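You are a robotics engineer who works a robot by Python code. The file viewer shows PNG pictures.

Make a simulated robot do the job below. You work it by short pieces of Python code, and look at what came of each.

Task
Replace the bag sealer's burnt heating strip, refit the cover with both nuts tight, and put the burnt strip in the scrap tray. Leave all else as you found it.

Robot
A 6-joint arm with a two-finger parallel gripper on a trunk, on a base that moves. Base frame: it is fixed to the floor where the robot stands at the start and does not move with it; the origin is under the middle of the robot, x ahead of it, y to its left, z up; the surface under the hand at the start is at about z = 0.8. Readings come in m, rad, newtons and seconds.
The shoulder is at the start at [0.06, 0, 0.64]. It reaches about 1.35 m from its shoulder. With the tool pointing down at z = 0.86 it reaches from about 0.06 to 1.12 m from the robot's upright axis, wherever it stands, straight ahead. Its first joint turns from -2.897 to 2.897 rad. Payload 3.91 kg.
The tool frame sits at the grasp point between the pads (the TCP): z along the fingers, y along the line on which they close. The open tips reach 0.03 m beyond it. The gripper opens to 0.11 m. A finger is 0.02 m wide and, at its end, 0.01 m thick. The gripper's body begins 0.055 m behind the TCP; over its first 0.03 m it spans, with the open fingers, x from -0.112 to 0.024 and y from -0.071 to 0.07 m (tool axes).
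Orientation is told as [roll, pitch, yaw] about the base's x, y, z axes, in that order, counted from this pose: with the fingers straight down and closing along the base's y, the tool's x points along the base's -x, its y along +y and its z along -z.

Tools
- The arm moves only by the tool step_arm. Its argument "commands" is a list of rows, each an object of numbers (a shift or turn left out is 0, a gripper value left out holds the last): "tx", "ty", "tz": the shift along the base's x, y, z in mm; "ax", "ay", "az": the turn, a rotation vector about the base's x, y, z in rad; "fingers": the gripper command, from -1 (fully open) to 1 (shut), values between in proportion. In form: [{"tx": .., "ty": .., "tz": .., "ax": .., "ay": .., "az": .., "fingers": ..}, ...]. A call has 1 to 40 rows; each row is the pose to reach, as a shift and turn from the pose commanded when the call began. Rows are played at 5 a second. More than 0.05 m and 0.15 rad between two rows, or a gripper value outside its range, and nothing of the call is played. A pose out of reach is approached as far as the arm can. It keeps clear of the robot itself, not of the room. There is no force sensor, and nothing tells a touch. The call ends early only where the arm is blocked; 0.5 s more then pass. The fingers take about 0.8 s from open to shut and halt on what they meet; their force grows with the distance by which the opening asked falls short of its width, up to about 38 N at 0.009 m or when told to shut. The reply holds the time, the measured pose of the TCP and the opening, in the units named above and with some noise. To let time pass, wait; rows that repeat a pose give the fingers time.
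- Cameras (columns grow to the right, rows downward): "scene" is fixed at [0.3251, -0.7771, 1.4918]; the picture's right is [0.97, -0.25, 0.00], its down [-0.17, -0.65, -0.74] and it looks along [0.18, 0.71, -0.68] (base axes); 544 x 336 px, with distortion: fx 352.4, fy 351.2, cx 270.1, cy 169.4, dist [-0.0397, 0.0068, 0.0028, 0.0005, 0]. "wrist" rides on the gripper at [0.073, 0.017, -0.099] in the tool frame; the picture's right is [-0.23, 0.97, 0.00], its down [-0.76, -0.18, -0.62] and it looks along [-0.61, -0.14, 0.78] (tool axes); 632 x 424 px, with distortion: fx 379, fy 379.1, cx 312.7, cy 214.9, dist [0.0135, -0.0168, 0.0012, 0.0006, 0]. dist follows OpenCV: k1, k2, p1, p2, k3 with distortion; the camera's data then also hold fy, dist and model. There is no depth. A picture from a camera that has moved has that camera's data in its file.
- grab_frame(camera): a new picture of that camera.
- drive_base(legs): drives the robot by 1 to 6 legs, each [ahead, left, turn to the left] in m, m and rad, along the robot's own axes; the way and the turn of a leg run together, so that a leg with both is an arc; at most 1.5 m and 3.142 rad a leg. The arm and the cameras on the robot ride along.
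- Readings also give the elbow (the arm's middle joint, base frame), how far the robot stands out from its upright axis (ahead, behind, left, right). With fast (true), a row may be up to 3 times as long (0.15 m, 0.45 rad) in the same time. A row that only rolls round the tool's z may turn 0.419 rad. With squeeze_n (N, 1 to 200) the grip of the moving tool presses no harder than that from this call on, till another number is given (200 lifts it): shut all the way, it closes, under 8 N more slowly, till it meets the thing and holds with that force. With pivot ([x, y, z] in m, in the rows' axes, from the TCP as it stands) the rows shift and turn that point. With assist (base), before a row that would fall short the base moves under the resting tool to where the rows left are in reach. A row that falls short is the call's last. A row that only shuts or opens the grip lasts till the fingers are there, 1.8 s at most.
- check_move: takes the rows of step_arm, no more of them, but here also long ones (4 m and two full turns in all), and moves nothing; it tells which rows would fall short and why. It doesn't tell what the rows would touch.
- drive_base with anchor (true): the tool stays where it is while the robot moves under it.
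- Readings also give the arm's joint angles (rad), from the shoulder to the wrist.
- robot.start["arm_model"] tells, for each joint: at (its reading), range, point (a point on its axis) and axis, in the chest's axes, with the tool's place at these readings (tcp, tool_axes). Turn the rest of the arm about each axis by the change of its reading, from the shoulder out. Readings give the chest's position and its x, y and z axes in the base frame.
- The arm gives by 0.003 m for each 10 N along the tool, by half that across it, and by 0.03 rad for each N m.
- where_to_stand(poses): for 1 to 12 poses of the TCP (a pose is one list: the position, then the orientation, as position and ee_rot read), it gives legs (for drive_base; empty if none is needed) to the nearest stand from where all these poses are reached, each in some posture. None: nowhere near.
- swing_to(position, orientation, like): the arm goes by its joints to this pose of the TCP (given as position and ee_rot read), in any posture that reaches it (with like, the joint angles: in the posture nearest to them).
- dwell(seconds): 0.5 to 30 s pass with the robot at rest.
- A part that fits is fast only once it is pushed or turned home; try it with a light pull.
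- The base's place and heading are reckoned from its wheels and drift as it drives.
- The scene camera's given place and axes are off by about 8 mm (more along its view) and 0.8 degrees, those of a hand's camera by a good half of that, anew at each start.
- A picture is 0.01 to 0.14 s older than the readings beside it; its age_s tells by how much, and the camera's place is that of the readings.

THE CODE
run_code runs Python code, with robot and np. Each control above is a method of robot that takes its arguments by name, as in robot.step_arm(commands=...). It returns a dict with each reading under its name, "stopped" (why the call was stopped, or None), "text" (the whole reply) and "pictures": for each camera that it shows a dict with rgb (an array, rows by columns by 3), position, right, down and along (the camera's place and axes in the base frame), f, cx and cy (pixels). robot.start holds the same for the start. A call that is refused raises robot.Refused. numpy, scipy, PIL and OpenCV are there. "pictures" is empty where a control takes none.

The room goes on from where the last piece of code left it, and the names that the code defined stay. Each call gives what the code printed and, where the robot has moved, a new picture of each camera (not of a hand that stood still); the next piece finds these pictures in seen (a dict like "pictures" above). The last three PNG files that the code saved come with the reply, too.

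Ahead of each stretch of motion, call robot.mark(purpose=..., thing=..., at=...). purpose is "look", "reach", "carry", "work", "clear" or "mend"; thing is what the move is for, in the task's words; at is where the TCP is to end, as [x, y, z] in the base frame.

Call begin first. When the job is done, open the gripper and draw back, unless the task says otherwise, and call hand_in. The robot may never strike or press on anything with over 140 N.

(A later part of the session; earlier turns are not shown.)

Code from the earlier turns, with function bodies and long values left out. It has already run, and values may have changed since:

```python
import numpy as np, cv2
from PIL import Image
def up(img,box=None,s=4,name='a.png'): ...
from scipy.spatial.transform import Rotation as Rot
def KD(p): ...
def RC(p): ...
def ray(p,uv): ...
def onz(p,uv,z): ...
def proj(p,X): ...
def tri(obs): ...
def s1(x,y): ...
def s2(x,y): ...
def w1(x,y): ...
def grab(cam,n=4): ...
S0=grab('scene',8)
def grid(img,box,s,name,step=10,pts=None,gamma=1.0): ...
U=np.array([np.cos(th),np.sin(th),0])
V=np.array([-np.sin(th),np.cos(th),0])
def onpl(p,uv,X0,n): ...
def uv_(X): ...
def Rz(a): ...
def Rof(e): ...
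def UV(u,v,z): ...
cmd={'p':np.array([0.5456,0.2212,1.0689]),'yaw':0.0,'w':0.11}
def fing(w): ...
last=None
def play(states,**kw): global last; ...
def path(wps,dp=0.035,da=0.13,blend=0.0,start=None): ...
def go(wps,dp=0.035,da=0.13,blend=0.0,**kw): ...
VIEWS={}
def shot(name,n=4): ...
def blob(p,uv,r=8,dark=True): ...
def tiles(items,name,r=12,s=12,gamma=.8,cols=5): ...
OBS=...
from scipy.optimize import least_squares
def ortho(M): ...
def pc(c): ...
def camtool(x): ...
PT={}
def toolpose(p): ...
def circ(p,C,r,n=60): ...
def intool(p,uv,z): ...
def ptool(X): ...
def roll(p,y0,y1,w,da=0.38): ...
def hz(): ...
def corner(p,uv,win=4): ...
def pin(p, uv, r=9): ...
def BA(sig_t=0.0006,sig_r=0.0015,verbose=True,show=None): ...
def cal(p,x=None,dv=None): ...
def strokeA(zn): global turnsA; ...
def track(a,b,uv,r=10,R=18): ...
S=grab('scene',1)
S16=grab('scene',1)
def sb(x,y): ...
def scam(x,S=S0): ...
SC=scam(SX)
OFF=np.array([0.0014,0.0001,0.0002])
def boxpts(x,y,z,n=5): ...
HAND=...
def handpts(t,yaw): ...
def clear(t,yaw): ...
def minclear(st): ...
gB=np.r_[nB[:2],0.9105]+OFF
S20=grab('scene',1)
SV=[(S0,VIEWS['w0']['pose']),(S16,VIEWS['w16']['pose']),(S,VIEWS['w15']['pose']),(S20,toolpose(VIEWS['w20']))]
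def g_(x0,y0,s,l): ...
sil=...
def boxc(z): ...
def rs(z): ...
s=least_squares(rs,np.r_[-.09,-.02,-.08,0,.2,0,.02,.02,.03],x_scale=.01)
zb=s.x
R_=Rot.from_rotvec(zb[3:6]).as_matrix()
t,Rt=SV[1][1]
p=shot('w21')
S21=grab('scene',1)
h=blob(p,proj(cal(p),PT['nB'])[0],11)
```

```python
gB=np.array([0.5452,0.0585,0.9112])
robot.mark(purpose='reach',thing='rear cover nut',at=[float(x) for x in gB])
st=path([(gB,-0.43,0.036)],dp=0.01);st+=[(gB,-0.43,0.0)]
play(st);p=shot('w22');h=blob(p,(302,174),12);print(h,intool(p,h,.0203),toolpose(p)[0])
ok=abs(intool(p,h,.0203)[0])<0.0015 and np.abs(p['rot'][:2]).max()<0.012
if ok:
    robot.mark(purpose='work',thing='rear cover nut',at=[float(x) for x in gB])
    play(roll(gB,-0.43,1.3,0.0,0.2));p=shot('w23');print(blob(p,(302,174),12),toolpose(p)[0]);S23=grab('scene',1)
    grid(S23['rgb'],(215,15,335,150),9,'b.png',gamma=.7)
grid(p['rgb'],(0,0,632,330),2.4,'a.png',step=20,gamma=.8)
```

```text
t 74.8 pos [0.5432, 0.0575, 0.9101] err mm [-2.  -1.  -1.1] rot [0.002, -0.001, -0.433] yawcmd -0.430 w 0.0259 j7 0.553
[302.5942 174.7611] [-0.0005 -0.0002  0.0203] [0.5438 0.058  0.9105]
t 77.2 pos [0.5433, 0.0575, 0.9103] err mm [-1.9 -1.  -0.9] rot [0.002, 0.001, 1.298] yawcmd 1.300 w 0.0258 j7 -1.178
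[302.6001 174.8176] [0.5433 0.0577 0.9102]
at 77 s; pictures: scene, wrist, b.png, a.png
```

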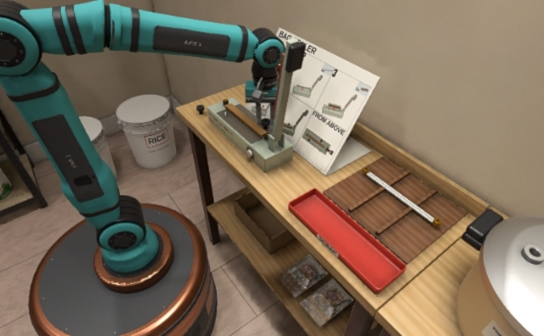

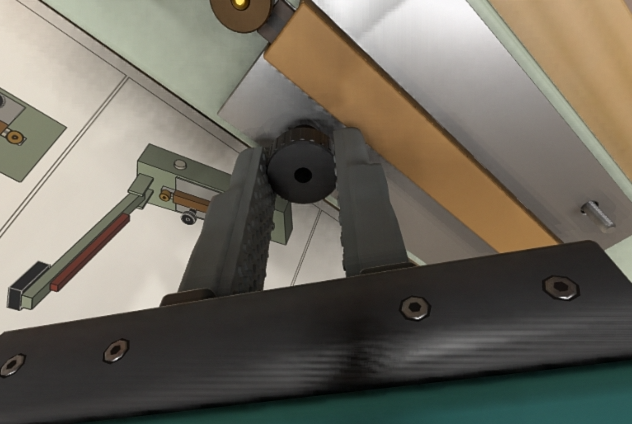

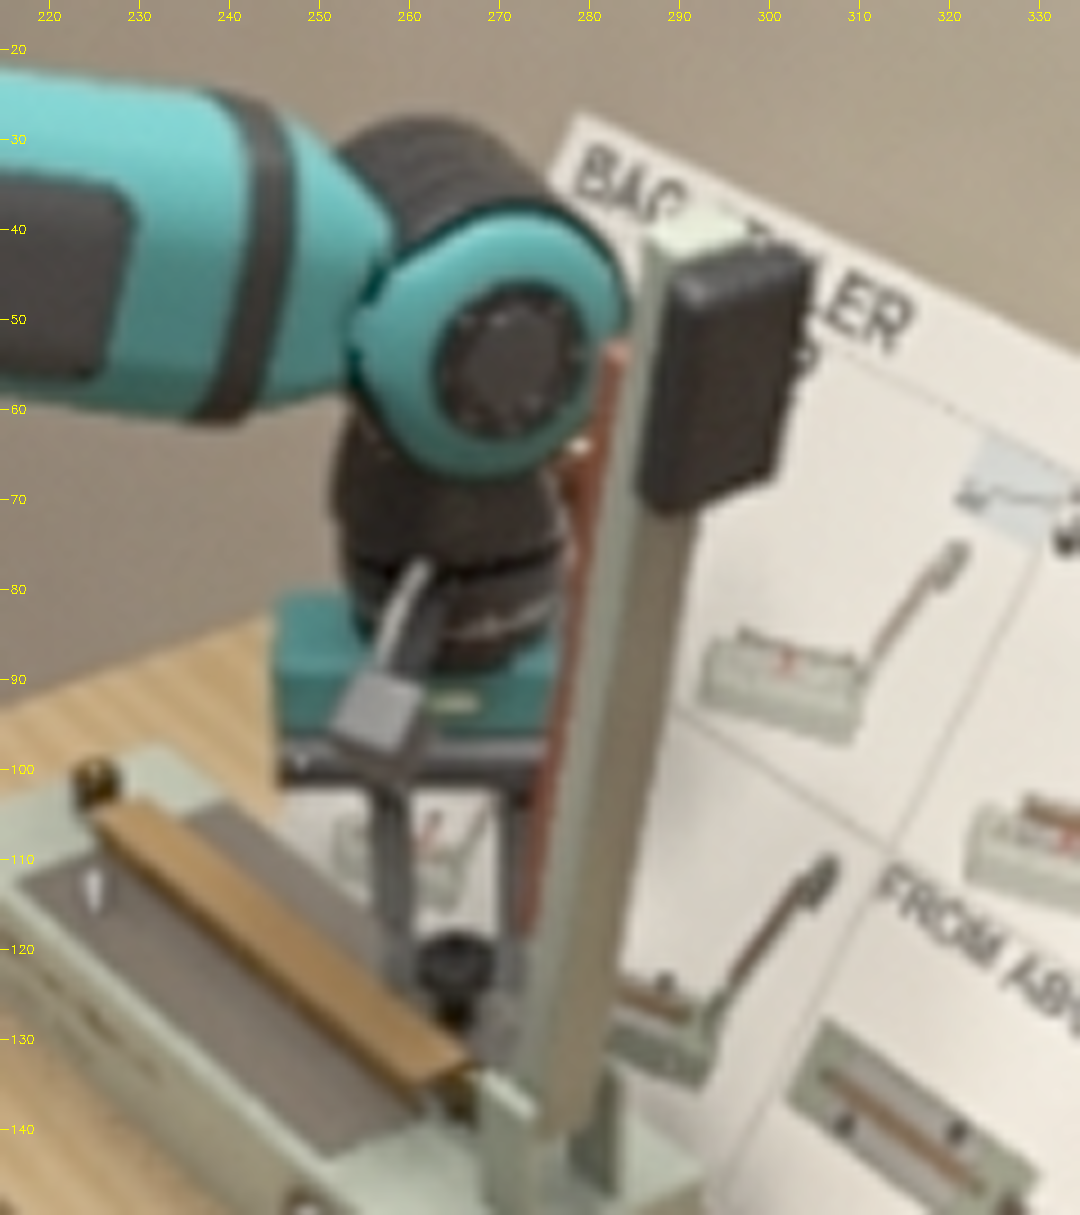

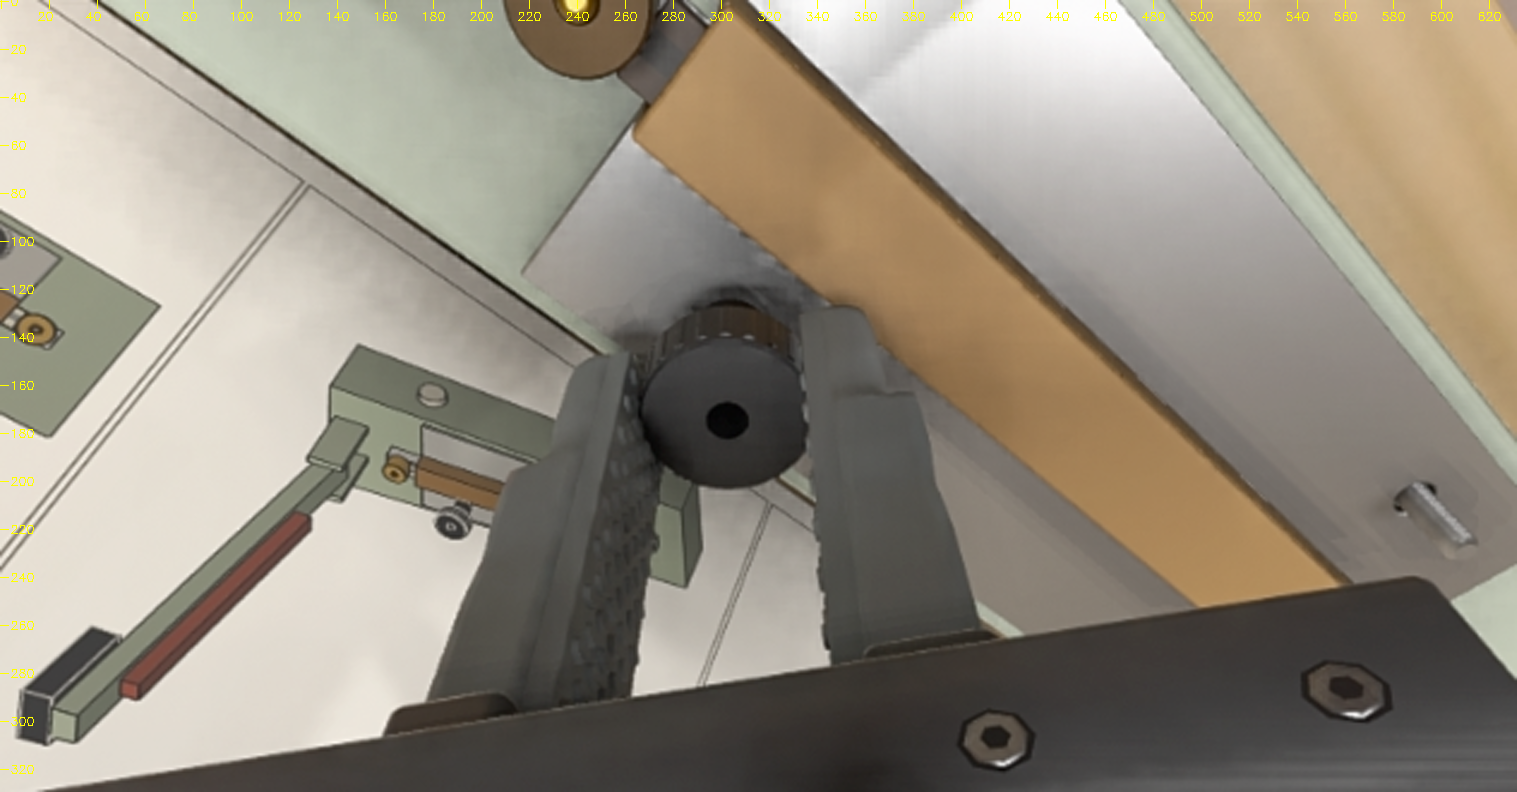

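```python
turnsB=1.73;YL,YH=-0.45,1.40
def strokeB(pull):
    global turnsB
    g1=gB+[0,0,turnsB/2/np.pi*0.001];y=cmd['yaw']
    st=[(g1,y,0.035)]+roll(g1,y,YL,0.035)+[(g1,YL,0.0)]
    g2=g1+[0,0,pull]
    st+=[(g2,YL+.1,0.0)]+roll(g2,YL+.1,YH,0.0,0.36)
    r=play(st);turnsB+=YH-YL
    z=hz();h=blob(VIEWS['tmp'],(302,174),12);print('  turns %.2f'%(turnsB/2/np.pi),z,'give %.1f'%((cmd['p'][2]-z[2])*1000),h)
    bad=np.abs(r['ee_rot'][:2]).max()>0.014 or abs(r['ee_rot'][2]-YH)>0.014 or abs(h[1]-174)>5 or abs(r['grip_width']-.026)>.0015 or r['stopped']
    return bad,cmd['p'][2]-z[2]
for i in range(4):
    bad,g=strokeB(0.0005)
    if bad:print('check');break
```

```text
t 81.5 pos [0.5444, 0.0588, 0.9119] err mm [-0.8  0.3 -0.1] rot [-0.001, 0.003, 1.396] yawcmd 1.400 w 0.0263 j7 -1.276
  turns 0.57 [0.5434 0.0589 0.912 ] give -0.0 [302.8365 174.6948]
t 86.5 pos [0.5444, 0.0587, 0.9124] err mm [-0.8  0.2  0.1] rot [0.001, 0.005, 1.397] yawcmd 1.400 w 0.0259 j7 -1.276
  turns 0.86 [0.5439 0.0581 0.9123] give -0.0 [302.963  174.7488]
t 91.0 pos [0.5445, 0.0588, 0.9123] err mm [-0.7  0.3 -0.3] rot [0.001, 0.005, 1.396] yawcmd 1.400 w 0.0264 j7 -1.274
  turns 1.16 [0.5443 0.0587 0.912 ] give 0.6 [302.6586 173.4543]
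t 96.2 pos [0.5445, 0.0584, 0.9121] err mm [-0.7 -0.1 -0.8] rot [0.004, 0.002, 1.399] yawcmd 1.400 w 0.0258 j7 -1.279
  turns 1.45 [0.5447 0.0584 0.912 ] give 0.9 [302.85   174.9384]
at 96 s; pictures: scene, wrist
```

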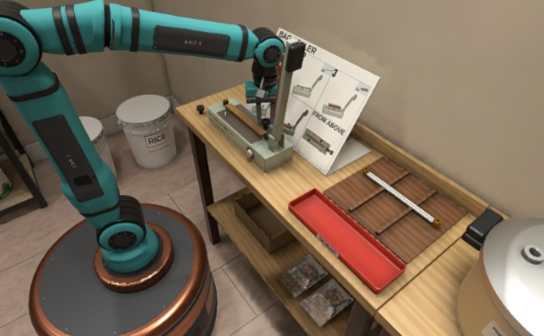

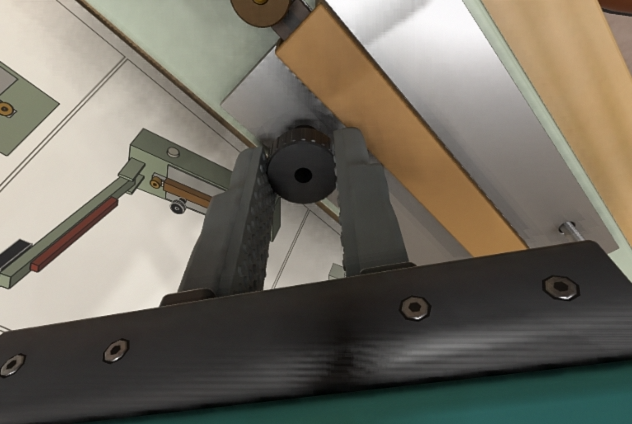

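```python
def strokeB(pull):
    global turnsB
    g1=gB+[0,0,turnsB/2/np.pi*0.001];y=cmd['yaw'];p0=cmd['p'].copy()
    st=[(p0,y,0.035),(g1,y-.12,0.035)]+roll(g1,y-.12,YL,0.035,0.4)+[(g1,YL,0.0)]
    g2=g1+[0,0,pull]
    st+=[(g2,YL+.12,0.0)]+roll(g2,YL+.12,YH,0.0,0.4)
    r=play(st);turnsB+=YH-YL
    z=hz();h=blob(VIEWS['tmp'],(302,174),12);print('  turns %.2f'%(turnsB/2/np.pi),z,'give %.1f'%((cmd['p'][2]-z[2])*1000),h)
    bad=np.abs(r['ee_rot'][:2]).max()>0.014 or abs(r['ee_rot'][2]-YH)>0.014 or abs(h[1]-174)>5 or abs(r['grip_width']-.026)>.0015 or r['stopped']
    return bad,cmd['p'][2]-z[2]
for i in range(10):
    pull=0.0005 if turnsB/2/np.pi<2.9 else 0.0036
    bad,g=strokeB(pull)
    if bad:print('check');break
    if pull>0.003 and g<0.0016:print('free');break
```

```text
t 100.9 pos [0.5431, 0.0578, 0.9127] err mm [-2.1 -0.7 -0.5] rot [0.002, -0.002, 1.4] yawcmd 1.400 w 0.0265 j7 -1.279
  turns 1.75 [0.5435 0.058  0.9127] give 0.5 [302.6756 173.2193]
t 105.8 pos [0.5431, 0.0578, 0.9123] err mm [-2.1 -0.7 -1.1] rot [0.001, -0.002, 1.4] yawcmd 1.400 w 0.0256 j7 -1.279
  turns 2.04 [0.5435 0.058  0.9123] give 1.2 [302.6349 174.1233]
t 110.3 pos [0.543, 0.0574, 0.9129] err mm [-2.2 -1.1 -0.8] rot [0.002, 0.002, 1.4] yawcmd 1.400 w 0.0268 j7 -1.279
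  turns 2.34 [0.5434 0.0573 0.9132] give 0.6 [302.9858 175.0766]
t 115.5 pos [0.5431, 0.058, 0.9132] err mm [-2.1 -0.5 -0.8] rot [0.003, 0.003, 1.398] yawcmd 1.400 w 0.0259 j7 -1.276
  turns 2.63 [0.5435 0.0578 0.9135] give 0.6 [302.6123 173.5324]
t 120.0 pos [0.5438, 0.0575, 0.9145] err mm [-1.4 -1.   0.2] rot [0.003, 0.001, 1.402] yawcmd 1.400 w 0.0266 j7 -1.281
  turns 2.93 [0.544  0.0576 0.9145] give -0.2 [302.9482 174.834 ]
t 124.8 pos [0.5448, 0.0591, 0.9153] err mm [-0.4  0.6 -2.4] rot [0.003, -0.001, 1.402] yawcmd 1.400 w 0.0259 j7 -1.281
  turns 3.22 [0.5446 0.0586 0.9153] give 2.4 [302.6308 173.1842]
t 129.3 pos [0.5447, 0.0591, 0.9154] err mm [-0.5  0.6 -2.6] rot [-0.001, -0.001, 1.405] yawcmd 1.400 w 0.0265 j7 -1.283
  turns 3.51 [0.5445 0.0586 0.9154] give 2.7 [302.5851 173.5377]
t 134.1 pos [0.5438, 0.0575, 0.9163] err mm [-1.4 -1.  -2. ] rot [0.003, 0.001, 1.401] yawcmd 1.400 w 0.0259 j7 -1.279
  turns 3.81 [0.5441 0.0578 0.9161] give 2.2 [302.6729 173.5076]
t 138.7 pos [0.5433, 0.0585, 0.9173] err mm [-1.9  0.  -1.3] rot [0.002, 0.003, 1.399] yawcmd 1.400 w 0.0265 j7 -1.278
  turns 4.10 [0.5434 0.0582 0.9172] give 1.4 [302.4015 172.7765]
free
at 139 s; pictures: scene, wrist
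```

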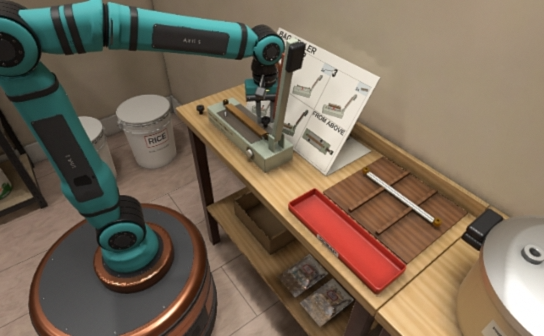

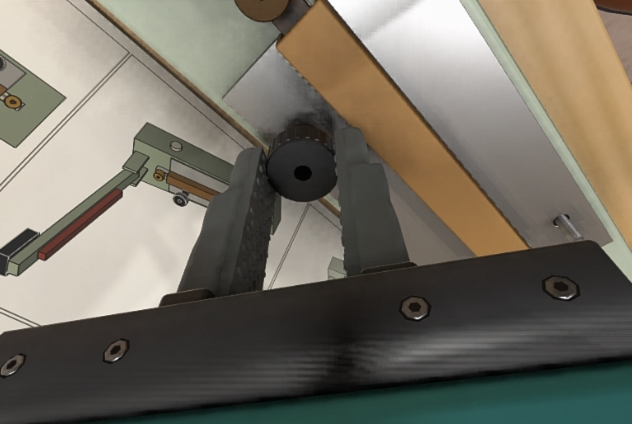

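```python
p=shot('w24');w23=VIEWS['w23']
OBS['w0'].update(cBb=(101.3,126.2),rBb=(56.2,100.3),rBf=(31,77.8),pB=(27.7,103))
OBS['w19'].update(pB=(235.8,284.3))
O2={'w20':{'nB':blob(VIEWS['w20'],(302.8,144),11),'cBf':(142,140.7),'cBb':(318,179.5),'rBf':(205.3,171.3)},
 'w21':{'nB':blob(VIEWS['w21'],(303.4,151.4),11),'cBf':(119.5,103),'cBb':(297.5,188),'rBf':(186.3,153.7),'pB':(193.8,195)},
 'w23':{'cBb':(216.5,112.5),'rBb':(263,56.5),'rBf':(304,5),'cAf':(641,234.5),'hA':(589,207)},
 'w24':{'cBb':(222.5,96.5),'rBb':(275.5,46.5),'rBf':(322,0),'cAf':(612,241.5),'hA':(560,220)}}
tiles([(VIEWS[k],uv,k+n) for k in O2 for n,uv in O2[k].items()],'a.png')
grid(p['rgb'],(200,0,400,220),6,'b.png',step=20,gamma=.6)
```

```text
at 139 s; pictures: a.png, b.png
```

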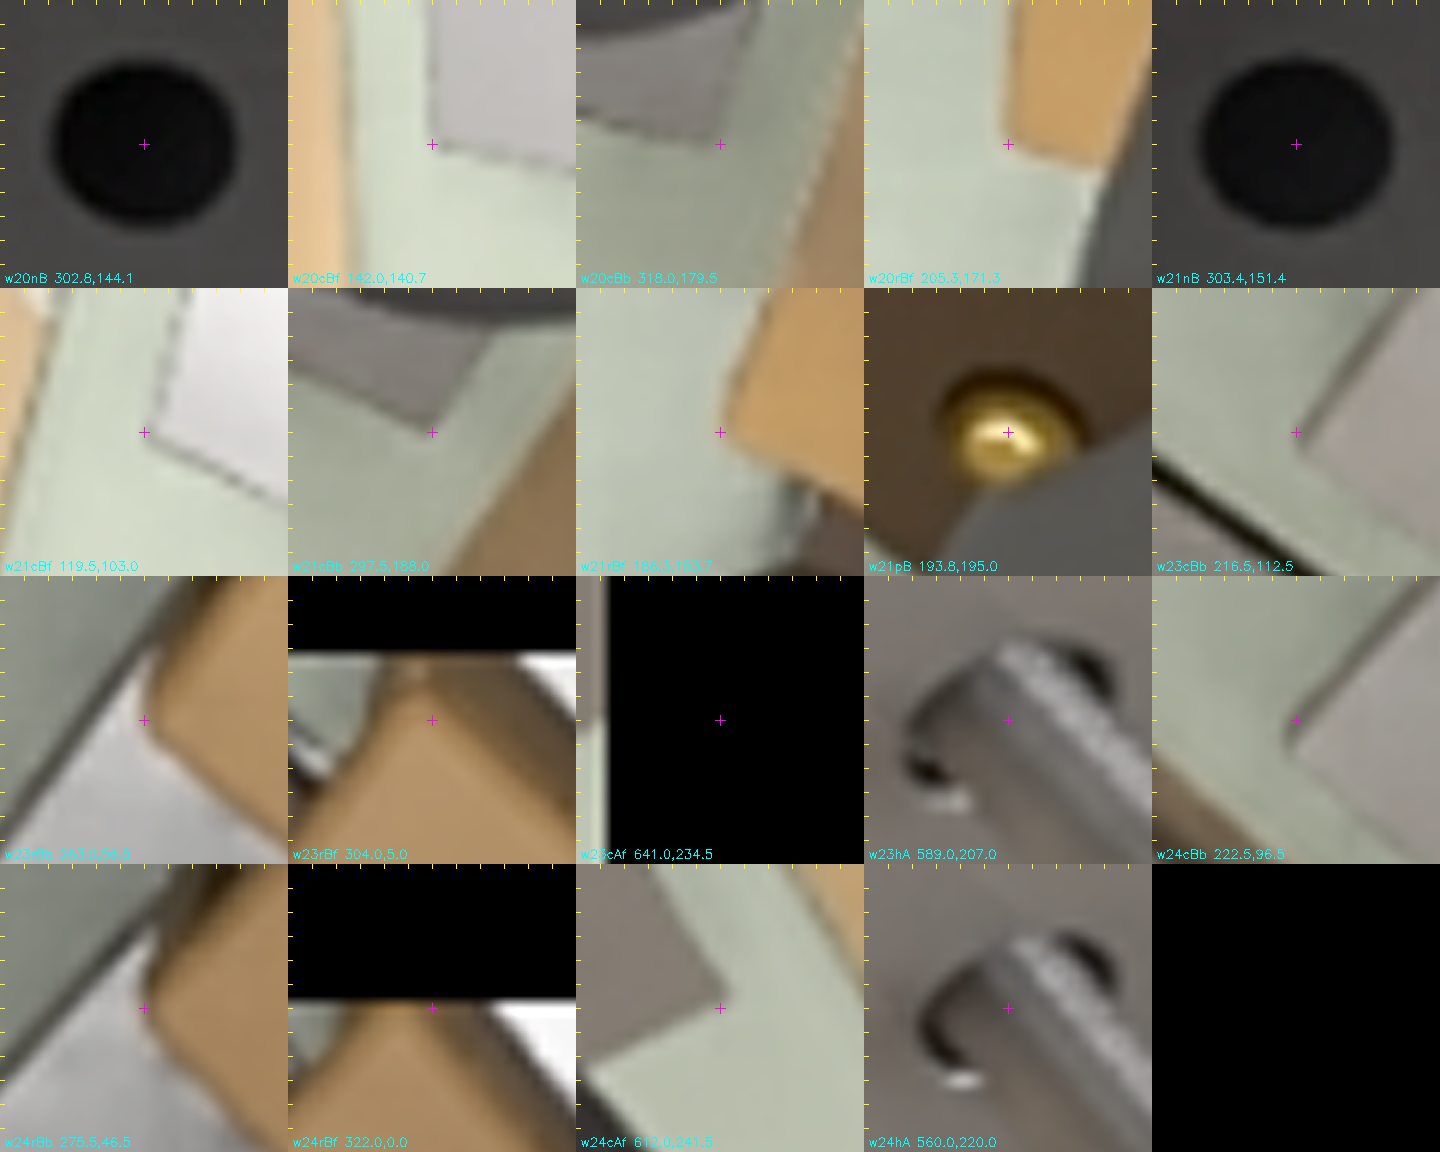

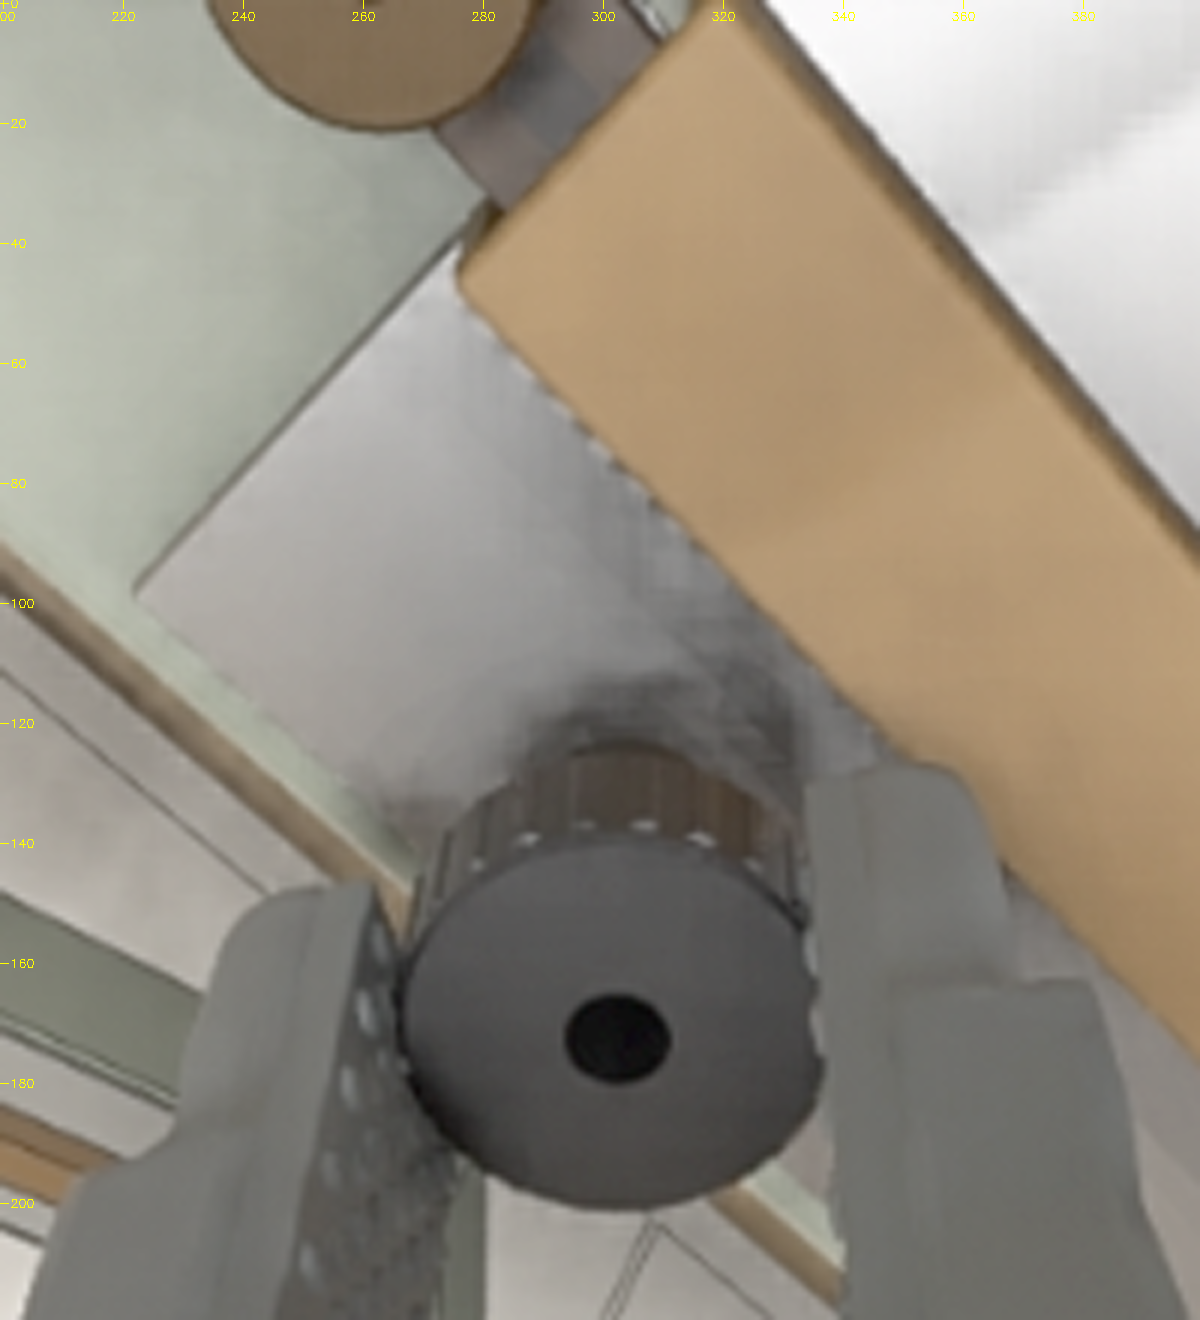

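```python
O2['w23']={'cBb':(216.5,114),'rBb':(263,56.5),'rBf':(302.8,2.5),'hA':(589,206.8),'nB':(302.6,174.4)}
O2['w24']={'cBb':(221.5,98.8),'rBb':(275.5,47),'cAf':(613,240.3),'hA':(560.8,219.8)}
O2['w21']['cBf']=(119.8,103.3);O2['w20']['cBb']=(317.6,179.8)
OBS.update(O2);PT['hA']=np.r_[PT['nA'][:2],.8613]
OBS['w19']['hA']=(254,11.5)
BA(show=['w20','w21','w23','w24','w19'])
for k in ['w22','w23','w24']:
    p=VIEWS[k];h=blob(p,(303,174),12);o,d=ray(cal(p),h)
    s=((PT['nB']-o)[:2]@d[:2])/(d[:2]@d[:2]);X=o+s*d;t,Rt=p['pose'] if 'pose' in p else toolpose(p);print(k,h,X,'tool',Rt.T@(X-t)*1000)
```

```text
w19 {'nB': [0.3, -0.1], 'rBb': [0.1, 0.1], 'pB': [-0.4, -0.0], 'hA': [-0.2, -0.0]} t [0.4833 0.146  0.9762] t-cmd [-1.7 -0.2  1.2] rot-cmd [ 2.1 -1.9  0.1]
w20 {'nB': [0.0, 0.0], 'cBf': [0.1, -0.0], 'cBb': [-0.2, -0.2], 'rBf': [0.0, 0.0]} t [0.5448 0.0594 0.9334] t-cmd [-1.2  1.2  1.4] rot-cmd [-27.7   9.1  21.1]
w21 {'nB': [0.0, 0.1], 'cBf': [0.0, -0.1], 'cBb': [-0.2, 0.1], 'rBf': [-0.1, -0.2], 'pB': [0.2, 0.1]} t [0.5444 0.0581 0.927 ] t-cmd [-1.5 -0.1 -1. ] rot-cmd [-1.5  5.9  0.1]
w23 {'cBb': [0.0, 0.1], 'rBb': [0.0, 0.0], 'rBf': [-0.1, 0.0], 'hA': [-0.1, 0.2], 'nB': [0.1, -0.2]} t [0.5439 0.0581 0.9101] t-cmd [-1.3 -0.4 -1.1] rot-cmd [ 0.2  2.  -2.6]
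w24 {'cBb': [0.0, -0.0], 'rBb': [-0.0, -0.0], 'cAf': [0.0, 0.3], 'hA': [-0.1, -0.1]} t [0.5438 0.0583 0.9176] t-cmd [-1.4 -0.2 -1. ] rot-cmd [-2.   2.  -1.7]
cal [ -1.4935   3.5806  -1.7011 -11.1607   0.2439  -1.339   30.0207   9.6936   0.8104] sd [0.3478 0.2708 0.6422 1.9801 1.5787 1.4396 0.4965 0.1024 0.1398]
nB [0.5439 0.0582 0.8902] uv [ 0.5279 -0.1433  0.8902] sd [0.3 0.3 0.7]
pB [0.5326 0.0008 0.8822] uv [ 0.4965 -0.1927  0.8822] sd [0.6 1.3 1.6]
cBb [0.5703 0.0311 0.8607] uv [ 0.5426 -0.1782  0.8607] sd [0.4 0.3 0.8]
cBf [ 0.4845 -0.0007  0.8625] uv [ 0.4511 -0.1766  0.8625] sd [0.4 1.1 1.5]
rBb [0.5373 0.0187 0.8754] uv [ 0.5074 -0.1777  0.8754] sd [0.3 0.3 0.8]
rBf [0.5173 0.0111 0.8758] uv [ 0.486  -0.1776  0.8758] sd [0.3 0.4 0.8]
nA [0.4396 0.1577 0.8908] uv [ 0.4668 -0.0128  0.8908] sd [0.2 0.2 0.7]
pA [0.4507 0.2154 0.8818] uv [0.4981 0.0369 0.8818] sd [0.2 0.3 0.7]
cAf [0.4134 0.1845 0.8615] uv [0.4522 0.0217 0.8615] sd [0.3 0.2 0.7]
cAb [0.4989 0.2174 0.861 ] uv [0.5438 0.0214 0.861 ] sd [0.3 0.3 0.8]
rAb [0.466  0.2047 0.8761] uv [0.5085 0.0215 0.8761] sd [0.2 0.2 0.7]
rAf [0.446  0.197  0.8759] uv [0.4871 0.0216 0.8759] sd [0.2 0.2 0.7]
sAb [0.4842 0.27   0.8563] uv [0.5491 0.0756 0.8563] sd [0.3 0.5 0.8]
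sAf [0.3894 0.2333 0.857 ] uv [0.4475 0.0759 0.857 ] sd [0.3 0.4 0.8]
hA [0.4392 0.1585 0.8605] uv [ 0.4668 -0.0119  0.8605] sd [0.3 0.4 0.8]
w22 [302.5942 174.7611] [0.5438 0.058  0.8913] tool [ 0.1148  0.0073 19.1754]
w23 [302.6001 174.8176] [0.5439 0.0582 0.8907] tool [-0.0589 -0.0394 19.4253]
w24 [302.3947 172.7668] [0.5439 0.0582 0.8969] tool [ 0.0422 -0.1215 20.7409]
at 139 s; pictures: none, as the robot has not moved
```

```python
parkB=UV(0.525,0.15,0.8497)
robot.mark(purpose='carry',thing='rear cover nut',at=[float(x) for x in parkB])
p0=cmd['p'].copy()
r=play([(p0+[0,0,z],1.4,0.0) for z in (.003,.008)])
if cmd['p'][2]-r['position'][2]<0.004:
    st=path([(np.r_[p0[:2],0.948],None,None)],dp=0.012)[:-1]
    st+=path([(np.r_[p0[:2],0.958],None,None),(UV(0.525,0.15,0.95)+OFF,None,None),(parkB+OFF+[0,0,.010],None,None)],dp=0.035,blend=0.6,start=st[-1])
    st+=[(parkB+OFF+[0,0,z],1.4,0.0) for z in (.006,.003,0.0)]
    print(minclear(st))
    r=play(st);z=hz();p=shot('w25');print(z,cmd['p'],blob(p,(302,174),12))
```

```text
t 139.6 pos [0.5437, 0.0594, 0.9265] err mm [-1.5  0.9 -0.1] rot [0.0, 0.003, 1.399] yawcmd 1.400 w 0.0265 j7 -1.276
{'brown': (141, 38), 'barm': (123, 84), 'cam': (15, 155), 'body': (58, 71), 'blk': (109, 98)}
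t 143.8 pos [0.4356, 0.3318, 0.8494] err mm [-0.5  1.2 -0.5] rot [0.0, 0.003, 1.399] yawcmd 1.400 w 0.0265 j7 -0.672
[0.4353 0.3315 0.8496] [0.4361 0.3306 0.8499] [302.2337 172.9604]
at 144 s; pictures: scene, wrist
```

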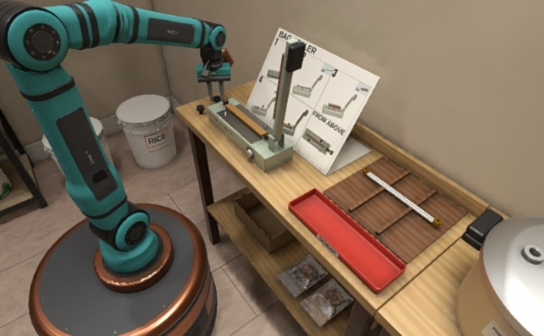

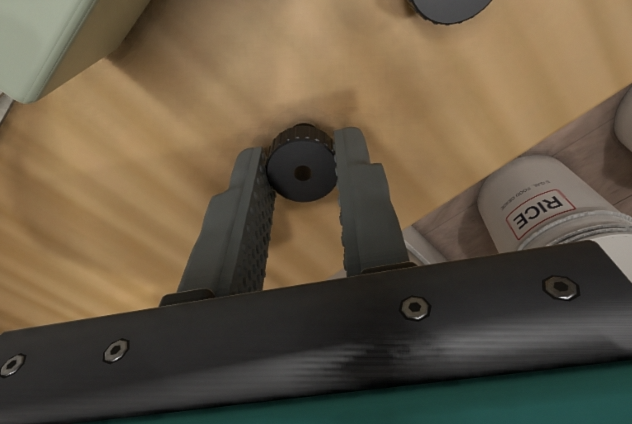

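```python
def ortho_img(c,z,ur,vr,res):
    us=np.arange(ur[1],ur[0],-res);vs=np.arange(vr[1],vr[0],-res)
    X=(us[:,None,None]*U+vs[None,:,None]*V+np.array([0,0,z])).reshape(-1,3)
    cc=(X-c['position'])@RC(c).T;q=proj(c,X);bad=(cc[:,2]<.02)|(np.hypot(cc[:,0],cc[:,1])>1.25*cc[:,2]);q[bad]=-50
    q=q.reshape(len(us),len(vs),2).astype(np.float32)
    return cv2.remap(c['rgb'],q[...,0],q[...,1],cv2.INTER_CUBIC)
ims=[]
for c in [cal(VIEWS[k]) for k in ['w1','w2','w19','w20','w3']]+[SC]:
    im=np.ascontiguousarray(ortho_img(c,0,(-.6,.6),(-.9,.5),.003))
    for v0,col in [(0,(0,255,0)),(-.22,(255,0,0))]: cv2.circle(im,(int((.5-v0)/.003),200),int(.305/.003),col,1)
    ims.append(im)
Image.fromarray(np.vstack([np.hstack(ims[:3]),np.hstack(ims[3:])])).save('a.png')
for n,uv,z in [('strip1',s2(575,236),.835),('strip2',s2(1007,545),.835),('tray',s2(270,352),.82),('tray',s2(113,442),.82),('tray',s2(640,965),.82),('tray',s2(815,818),.82),
 ('board',s2(322,378),.805),('board',s2(680,162),.805),('board',s2(1188,497),.805),('board',s2(822,800),.805),
 ('rib',s2(478,475),.815),('rib',s2(838,252),.815),('rib',s2(643,612),.815),('rib',s2(1000,362),.815),('tbl',s2(635,1085),.8)]:
    print(n,uv_(onz(SC,uv,z)))
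for vsh in [-0.022,-0.2,-0.24]:
    for n,tg in [('strip',(.668,-.54)),('coverpark',(.585,-.54)),('tray',(.46,-.55)),('nutB',(.528,-.143))]:
        s=np.array([.056,vsh]);d=np.array(tg)-s;L=np.linalg.norm(d);d/=L
        print(vsh,n,[round(float(np.linalg.norm(np.array(q)-s-np.clip((np.array(q)-s)@d,0,L)*d)),3) for q in [(.478,-.32),(.518,-.32),(.488,-.255)]])
```

```text
strip1 [ 0.6593 -0.4338  0.835 ]
strip2 [ 0.661  -0.6624  0.835 ]
tray [ 0.5072 -0.3947  0.82  ]
tray [ 0.4178 -0.3943  0.82  ]
tray [ 0.4119 -0.6907  0.82  ]
tray [ 0.5077 -0.6908  0.82  ]
board [ 0.5257 -0.4108  0.805 ]
board [ 0.7721 -0.4096  0.805 ]
board [ 0.7757 -0.686   0.805 ]
board [ 0.5269 -0.684   0.805 ]
rib [ 0.5326 -0.4983  0.815 ]
rib [ 0.7704 -0.5039  0.815 ]
rib [ 0.533  -0.5885  0.815 ]
rib [ 0.7694 -0.5931  0.815 ]
tbl [ 0.3881 -0.7146  0.8   ]
-0.022 strip [0.045, 0.071, 0.101]
-0.022 coverpark [0.082, 0.11, 0.136]
-0.022 tray [0.154, 0.186, 0.202]
-0.022 nutB [0.184, 0.177, 0.118]
-0.2 strip [0.1, 0.119, 0.162]
-0.2 coverpark [0.127, 0.149, 0.187]
-0.2 tray [0.186, 0.212, 0.241]
-0.2 nutB [0.17, 0.175, 0.106]
-0.24 strip [0.114, 0.132, 0.177]
-0.24 coverpark [0.139, 0.158, 0.2]
-0.24 tray [0.193, 0.218, 0.251]
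-0.24 nutB [0.163, 0.171, 0.102]
at 144 s; pictures: a.png
```

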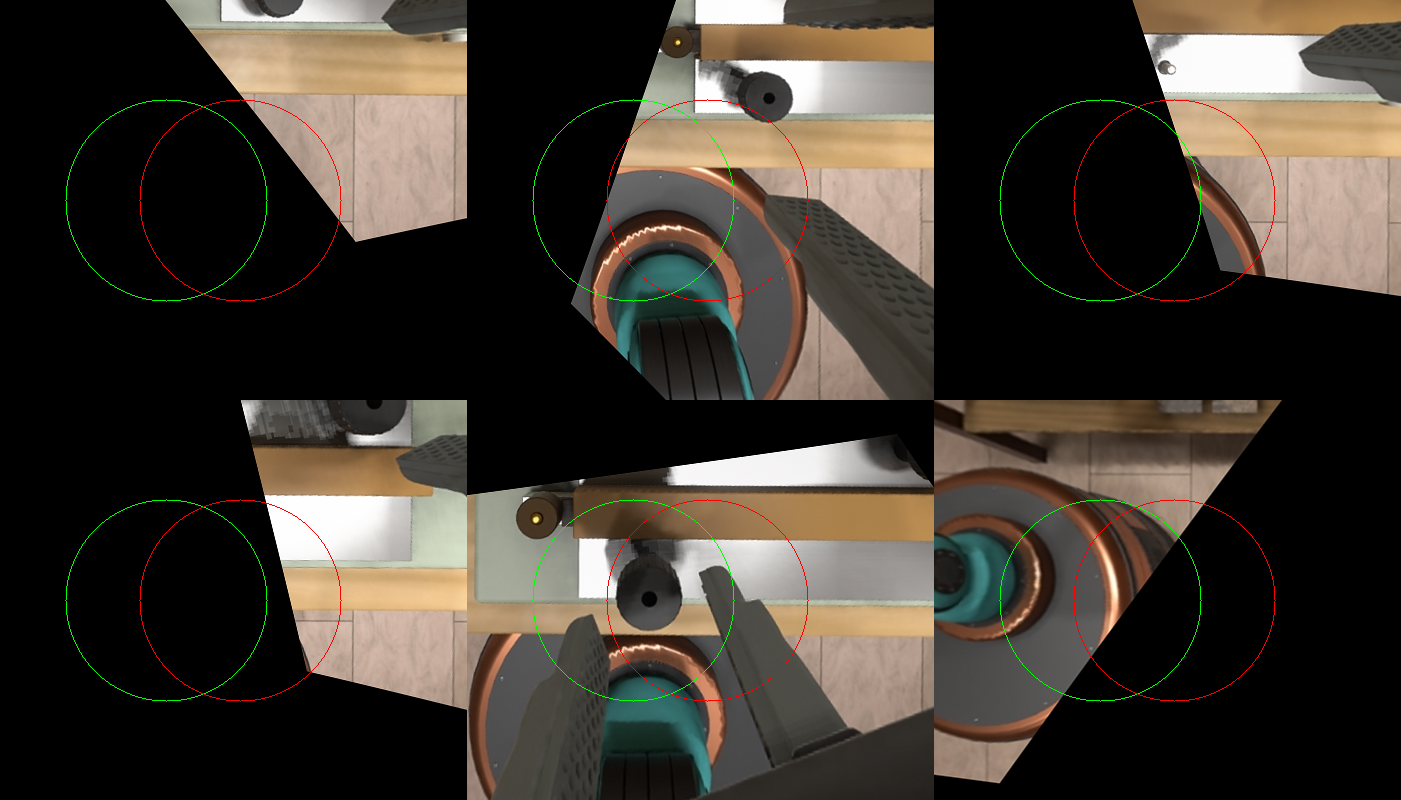

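```python
p0=cmd['p'].copy();parkB_cmd=p0.copy()
YC=float(np.radians(21.0)+np.pi/2)
robot.mark(purpose='clear',thing='rear cover nut',at=[float(x) for x in UV(0.507,0.15,0.975)])
st=[(p0,1.4,0.045)]+path([(p0+[0,0,.04],None,None),(UV(0.507,0.15,0.975),YC,0.05)],dp=0.028,blend=.5,start=(p0,1.4,0.045))
play(st);p=shot('w26');b0=np.array(last['robot x, y, heading'])
d=-0.21*V-0.01*U
robot.mark(purpose='reach',thing='cover',at=[float(x) for x in UV(0.4974,-0.07,0.895)])
r=robot.drive_base(legs=[[float(d[0]),float(d[1]),0.0]]);last=r;print(r['text'])
b1=np.array(r['robot x, y, heading'])
Rb=Rz(b1[2]-b0[2]);cmd['p']=np.r_[b1[:2],0]+Rb@(cmd['p']-np.r_[b0[:2],0]);cmd['yaw']+=b1[2]-b0[2];print(cmd)
p=shot('w27');S27=grab('scene',1)
pts=proj(cal(p),[PT[n] for n in PT]);print(dict(zip(PT,pts)))
grid(p['rgb'],(100,0,520,330),3.4,'a.png',step=20,gamma=.8,pts=pts)
grid(VIEWS['w26']['rgb'],(0,0,632,330),1.6,'b.png',step=20,gamma=.8)
```

```text
t 146.3 pos [0.4166, 0.3238, 0.9757] err mm [-1.3 -0.1  0.7] rot [0.0, 0.003, 1.941] yawcmd 1.937 w 0.0491 j7 -1.199
t: 148.1
position: [0.4821, 0.1276, 0.9755]
ee_rot: [0.0, 0.003, 1.943]
grip_width: 0.0491
joint angles: [-0.742, -0.19, 0.0, 1.936, -0.002, 1.395, -1.197]
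elbow: [0.0781, -0.246, 1.23]
robot x, y, heading: [0.0663, -0.195, 0.003]
stands out: [0.479, 0.305, 0.45, 0.305]
chest position: [0.1286, -0.1987, 0.6392]
chest axes: [[1.0, 0.0031, -0.0017], [-0.0031, 1.0, -0.0011], [0.0016, 0.0011, 1.0]]
{'p': array([0.4807, 0.1305, 0.975 ]), 'yaw': np.float64(1.9413154697137058), 'w': 0.05}
{'nB': array([169.3193, -87.0594]), 'nA': array([372.8445, 168.3225]), 'pA': array([334.7602, 232.844 ]), 'cAf': array([395.8256, 184.8003]), 'cAb': array([265.9965, 208.6231]), 'rAb': array([314.5484, 212.7493]), 'rAf': array([346.2834, 206.7455]), 'cBf': array([ 345.5058, -251.1373]), 'sAb': array([280.4429, 258.8194]), 'sAf': array([407.877 , 238.1506]), 'rBb': array([ 193.4792, -216.6427]), 'hA': array([367.0932, 144.6922]), 'pB': array([ 203.2566, -289.2627]), 'cBb': array([ 120.5509, -178.1368]), 'rBf': array([ 250.059 , -236.2603])}
at 148 s; pictures: scene, wrist, a.png, b.png
```

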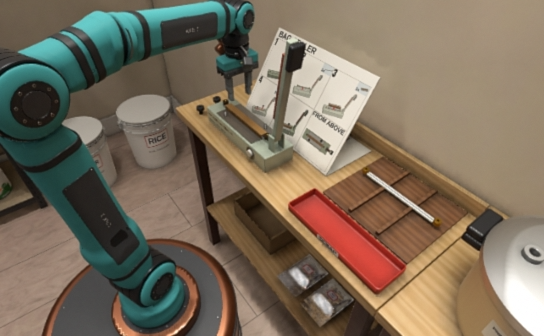

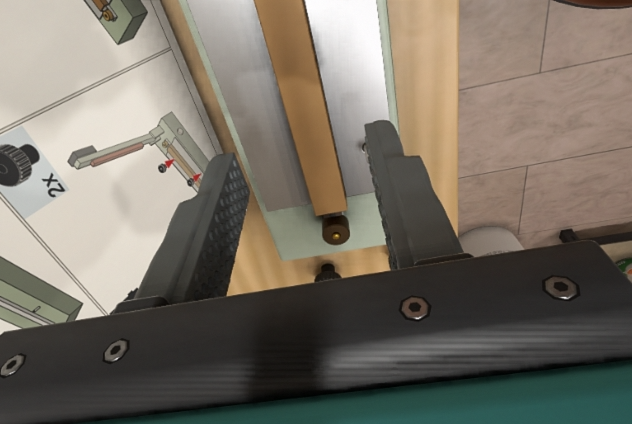

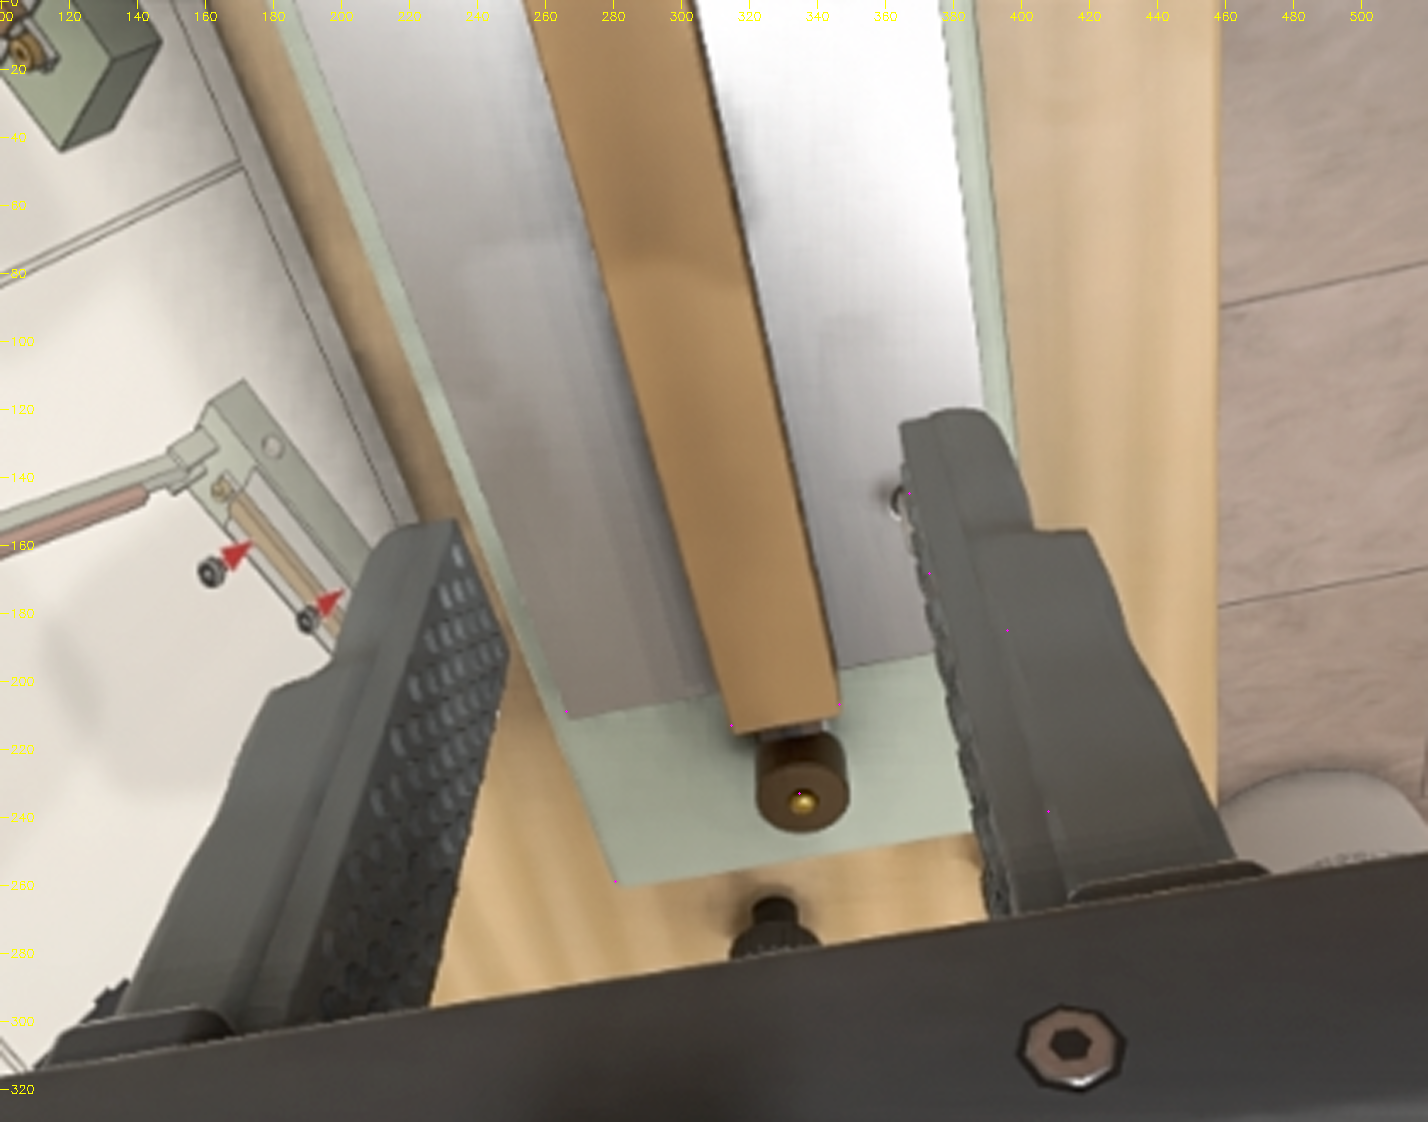

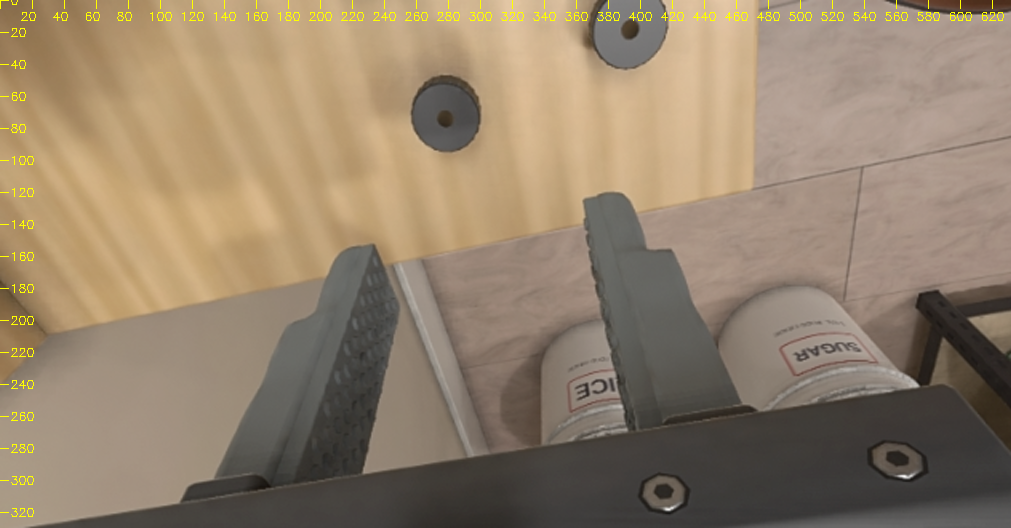

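```python
from scipy.ndimage import map_coordinates, gaussian_filter
def frame(cx,cy,a,z=0): 
    T=np.eye(4);T[:3,:3]=Rz(a);T[:3,3]=[cx,cy,z];return T
def app(T,X): return np.atleast_2d(X)@T[:3,:3].T+T[:3,3]
def fmask(p,w=None):
    """True where the scene is not hidden by the hand"""
    w=p['grip'] if w is None else w
    m=np.ones((424,632),np.uint8)
    cv2.fillPoly(m,[np.array([(0,327),(595,236),(632,270),(632,424),(0,424)])],0)
    for s in(-1,1):
        for (z0,z1,t) in [(0.008,0.031,.0125),(-0.056,0.011,.019)]:
            q=ptool([[a*.0107,s*(w/2+b),z] for a in(-1,1) for b in(-0.0005,t) for z in(z0,z1)])
            cv2.fillConvexPoly(m,cv2.convexHull(q.astype(np.int32)),0)
    return cv2.erode(m,np.ones((5,5),np.uint8))>0
def edgepts(p,projf,A,B,R=3.0,n=30,mask=None,thr=3.0):
    """find image edge points near the projected segment A-B"""
    im=gaussian_filter(p['rgb'].astype(float),(.6,.6,0));out=[]
    ts=np.linspace(.04,.96,n);X=np.array(A)+ts[:,None]*(np.array(B)-np.array(A))
    q=projf(X);q2=projf(X+1e-3*(np.array(B)-np.array(A)))
    for t,a,b in zip(ts,q,q2):
        if not(4<a[0]<627 and 4<a[1]<419) or (mask is not None and not mask[int(a[1]),int(a[0])]):continue
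        d=(b-a)/np.linalg.norm(b-a);nn=np.array([-d[1],d[0]]);s=np.arange(-R-.5,R+.51,.25)
        prof=np.mean([[map_coordinates(im[...,c],[a[1]+s*nn[1]+k*d[1],a[0]+s*nn[0]+k*d[0]],order=1) for c in range(3)] for k in(-2,-1,0,1,2)],0)
        g=np.linalg.norm(prof[:,4:]-prof[:,:-4],axis=0);i=g.argmax()
        if g[i]<thr or i==0 or i==len(g)-1:continue
        w=np.clip(g-.6*g[i],0,None)*(abs(np.arange(len(g))-i)<=5);off=(w*s[2:-2]).sum()/w.sum()
        out.append((t,a+off*nn,nn))
    return out
def fitedges(p,projf,segs,Tof,z0,prior,R=(5,2.5,2),mask=None,pts=None,verbose=True):
    z=np.array(z0,float)
    for r_ in R:
        E=[]
        for k,(A,B) in segs.items():
            A_,B_=app(Tof(z),[A,B])
            E+=[(k,np.array(A)+t*(np.array(B)-np.array(A)),q,nn) for t,q,nn in edgepts(p,projf,A_,B_,r_,40 if np.linalg.norm(np.array(A)-B)>.06 else 12,mask)]
        Xm=np.array([e[1] for e in E]);Q=np.array([e[2] for e in E]);N=np.array([e[3] for e in E])
        def res(z):
            o=((projf(app(Tof(z),Xm))-Q)*N).sum(1)/1.0
            if pts: o=np.r_[o,((projf(app(Tof(z),[a for a,b in pts]))-np.array([b for a,b in pts]))/.35).ravel()]
            return np.r_[o,(z-z0)/prior]
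        s=least_squares(res,z,x_scale=1e-3,loss='soft_l1',f_scale=.7);z=s.x
    rr=res(z)
    if verbose:
        print({k:(sum(e[0]==k for e in E),round(float(np.median([x for x,e in zip(rr,E) if e[0]==k])),2)) for k in segs if any(e[0]==k for e in E)},'pts',np.round(rr[len(E):len(rr)-len(z)]*.35,1))
    return z,Q
c_=(PT['pA']+PT['pB'])/2;SE0=frame(c_[0],c_[1],np.radians(21.0))
for n in PT: print(n,app(np.linalg.inv(SE0),PT[n])[0])
a,b,zc,zr,rw=.0458,.0998,.8612,.8758,.0108
COV={'pf':((-a,-b,zc),(-a,b,zc)),'pb':((a,-b,zc),(a,b,zc)),'Af':((-a,b,zc),(-.016,b,zc)),'Ab':((a,b,zc),(.016,b,zc)),'Bf':((-a,-b,zc),(-.016,-b,zc)),'Bb':((a,-b,zc),(.016,-b,zc)),
 'rf':((-rw,-b,zr),(-rw,b,zr)),'rb':((rw,-b,zr),(rw,b,zr)),'rA':((-rw,b,zr),(rw,b,zr)),'rB':((-rw,-b,zr),(rw,-b,zr))}
def Tof(z): return frame(SE0[0,3]+z[0],SE0[1,3]+z[1],np.radians(21.0)+z[2],z[3])
p=VIEWS['w27'];c=cal(p)
z,Q=fitedges(p,lambda X:proj(c,X),COV,Tof,np.zeros(4),np.array([.005,.005,.02,.0007]),mask=fmask(p),pts=[((0,.115,.8818),pin(p,(335.7,235),7))]);print(z)
SE=Tof(z)
grid(p['rgb'],(100,0,520,330),3.4,'a.png',step=20,gamma=.8,pts=Q)
```

```text
nB [ 0.0309 -0.0653  0.8902]
nA [-0.0308  0.0649  0.8908]
pA [0.0002 0.1148 0.8818]
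cAf [-0.0456  0.0994  0.8615]
cAb [0.0459 0.0995 0.861 ]
rAb [0.0107 0.0994 0.8761]
rAf [-0.0107  0.0994  0.8759]
cBf [-0.0457 -0.099   0.8625]
sAb [0.051  0.1538 0.8563]
sAf [-0.0506  0.1535  0.857 ]
rBb [ 0.0106 -0.0998  0.8754]
hA [-0.0309  0.0658  0.8605]
pB [-0.0002 -0.1148  0.8822]
cBb [ 0.0459 -0.1     0.8607]
rBf [-0.0108 -0.0998  0.8758]
{'pf': (13, 0.11), 'pb': (26, -0.22), 'Af': (5, 0.34), 'Ab': (12, 0.1), 'rf': (7, -0.08), 'rb': (26, 0.15), 'rA': (12, -0.0)} pts [0.1 0.3]
[-0.0004  0.0015  0.0031  0.0009]
at 148 s; pictures: a.png
```

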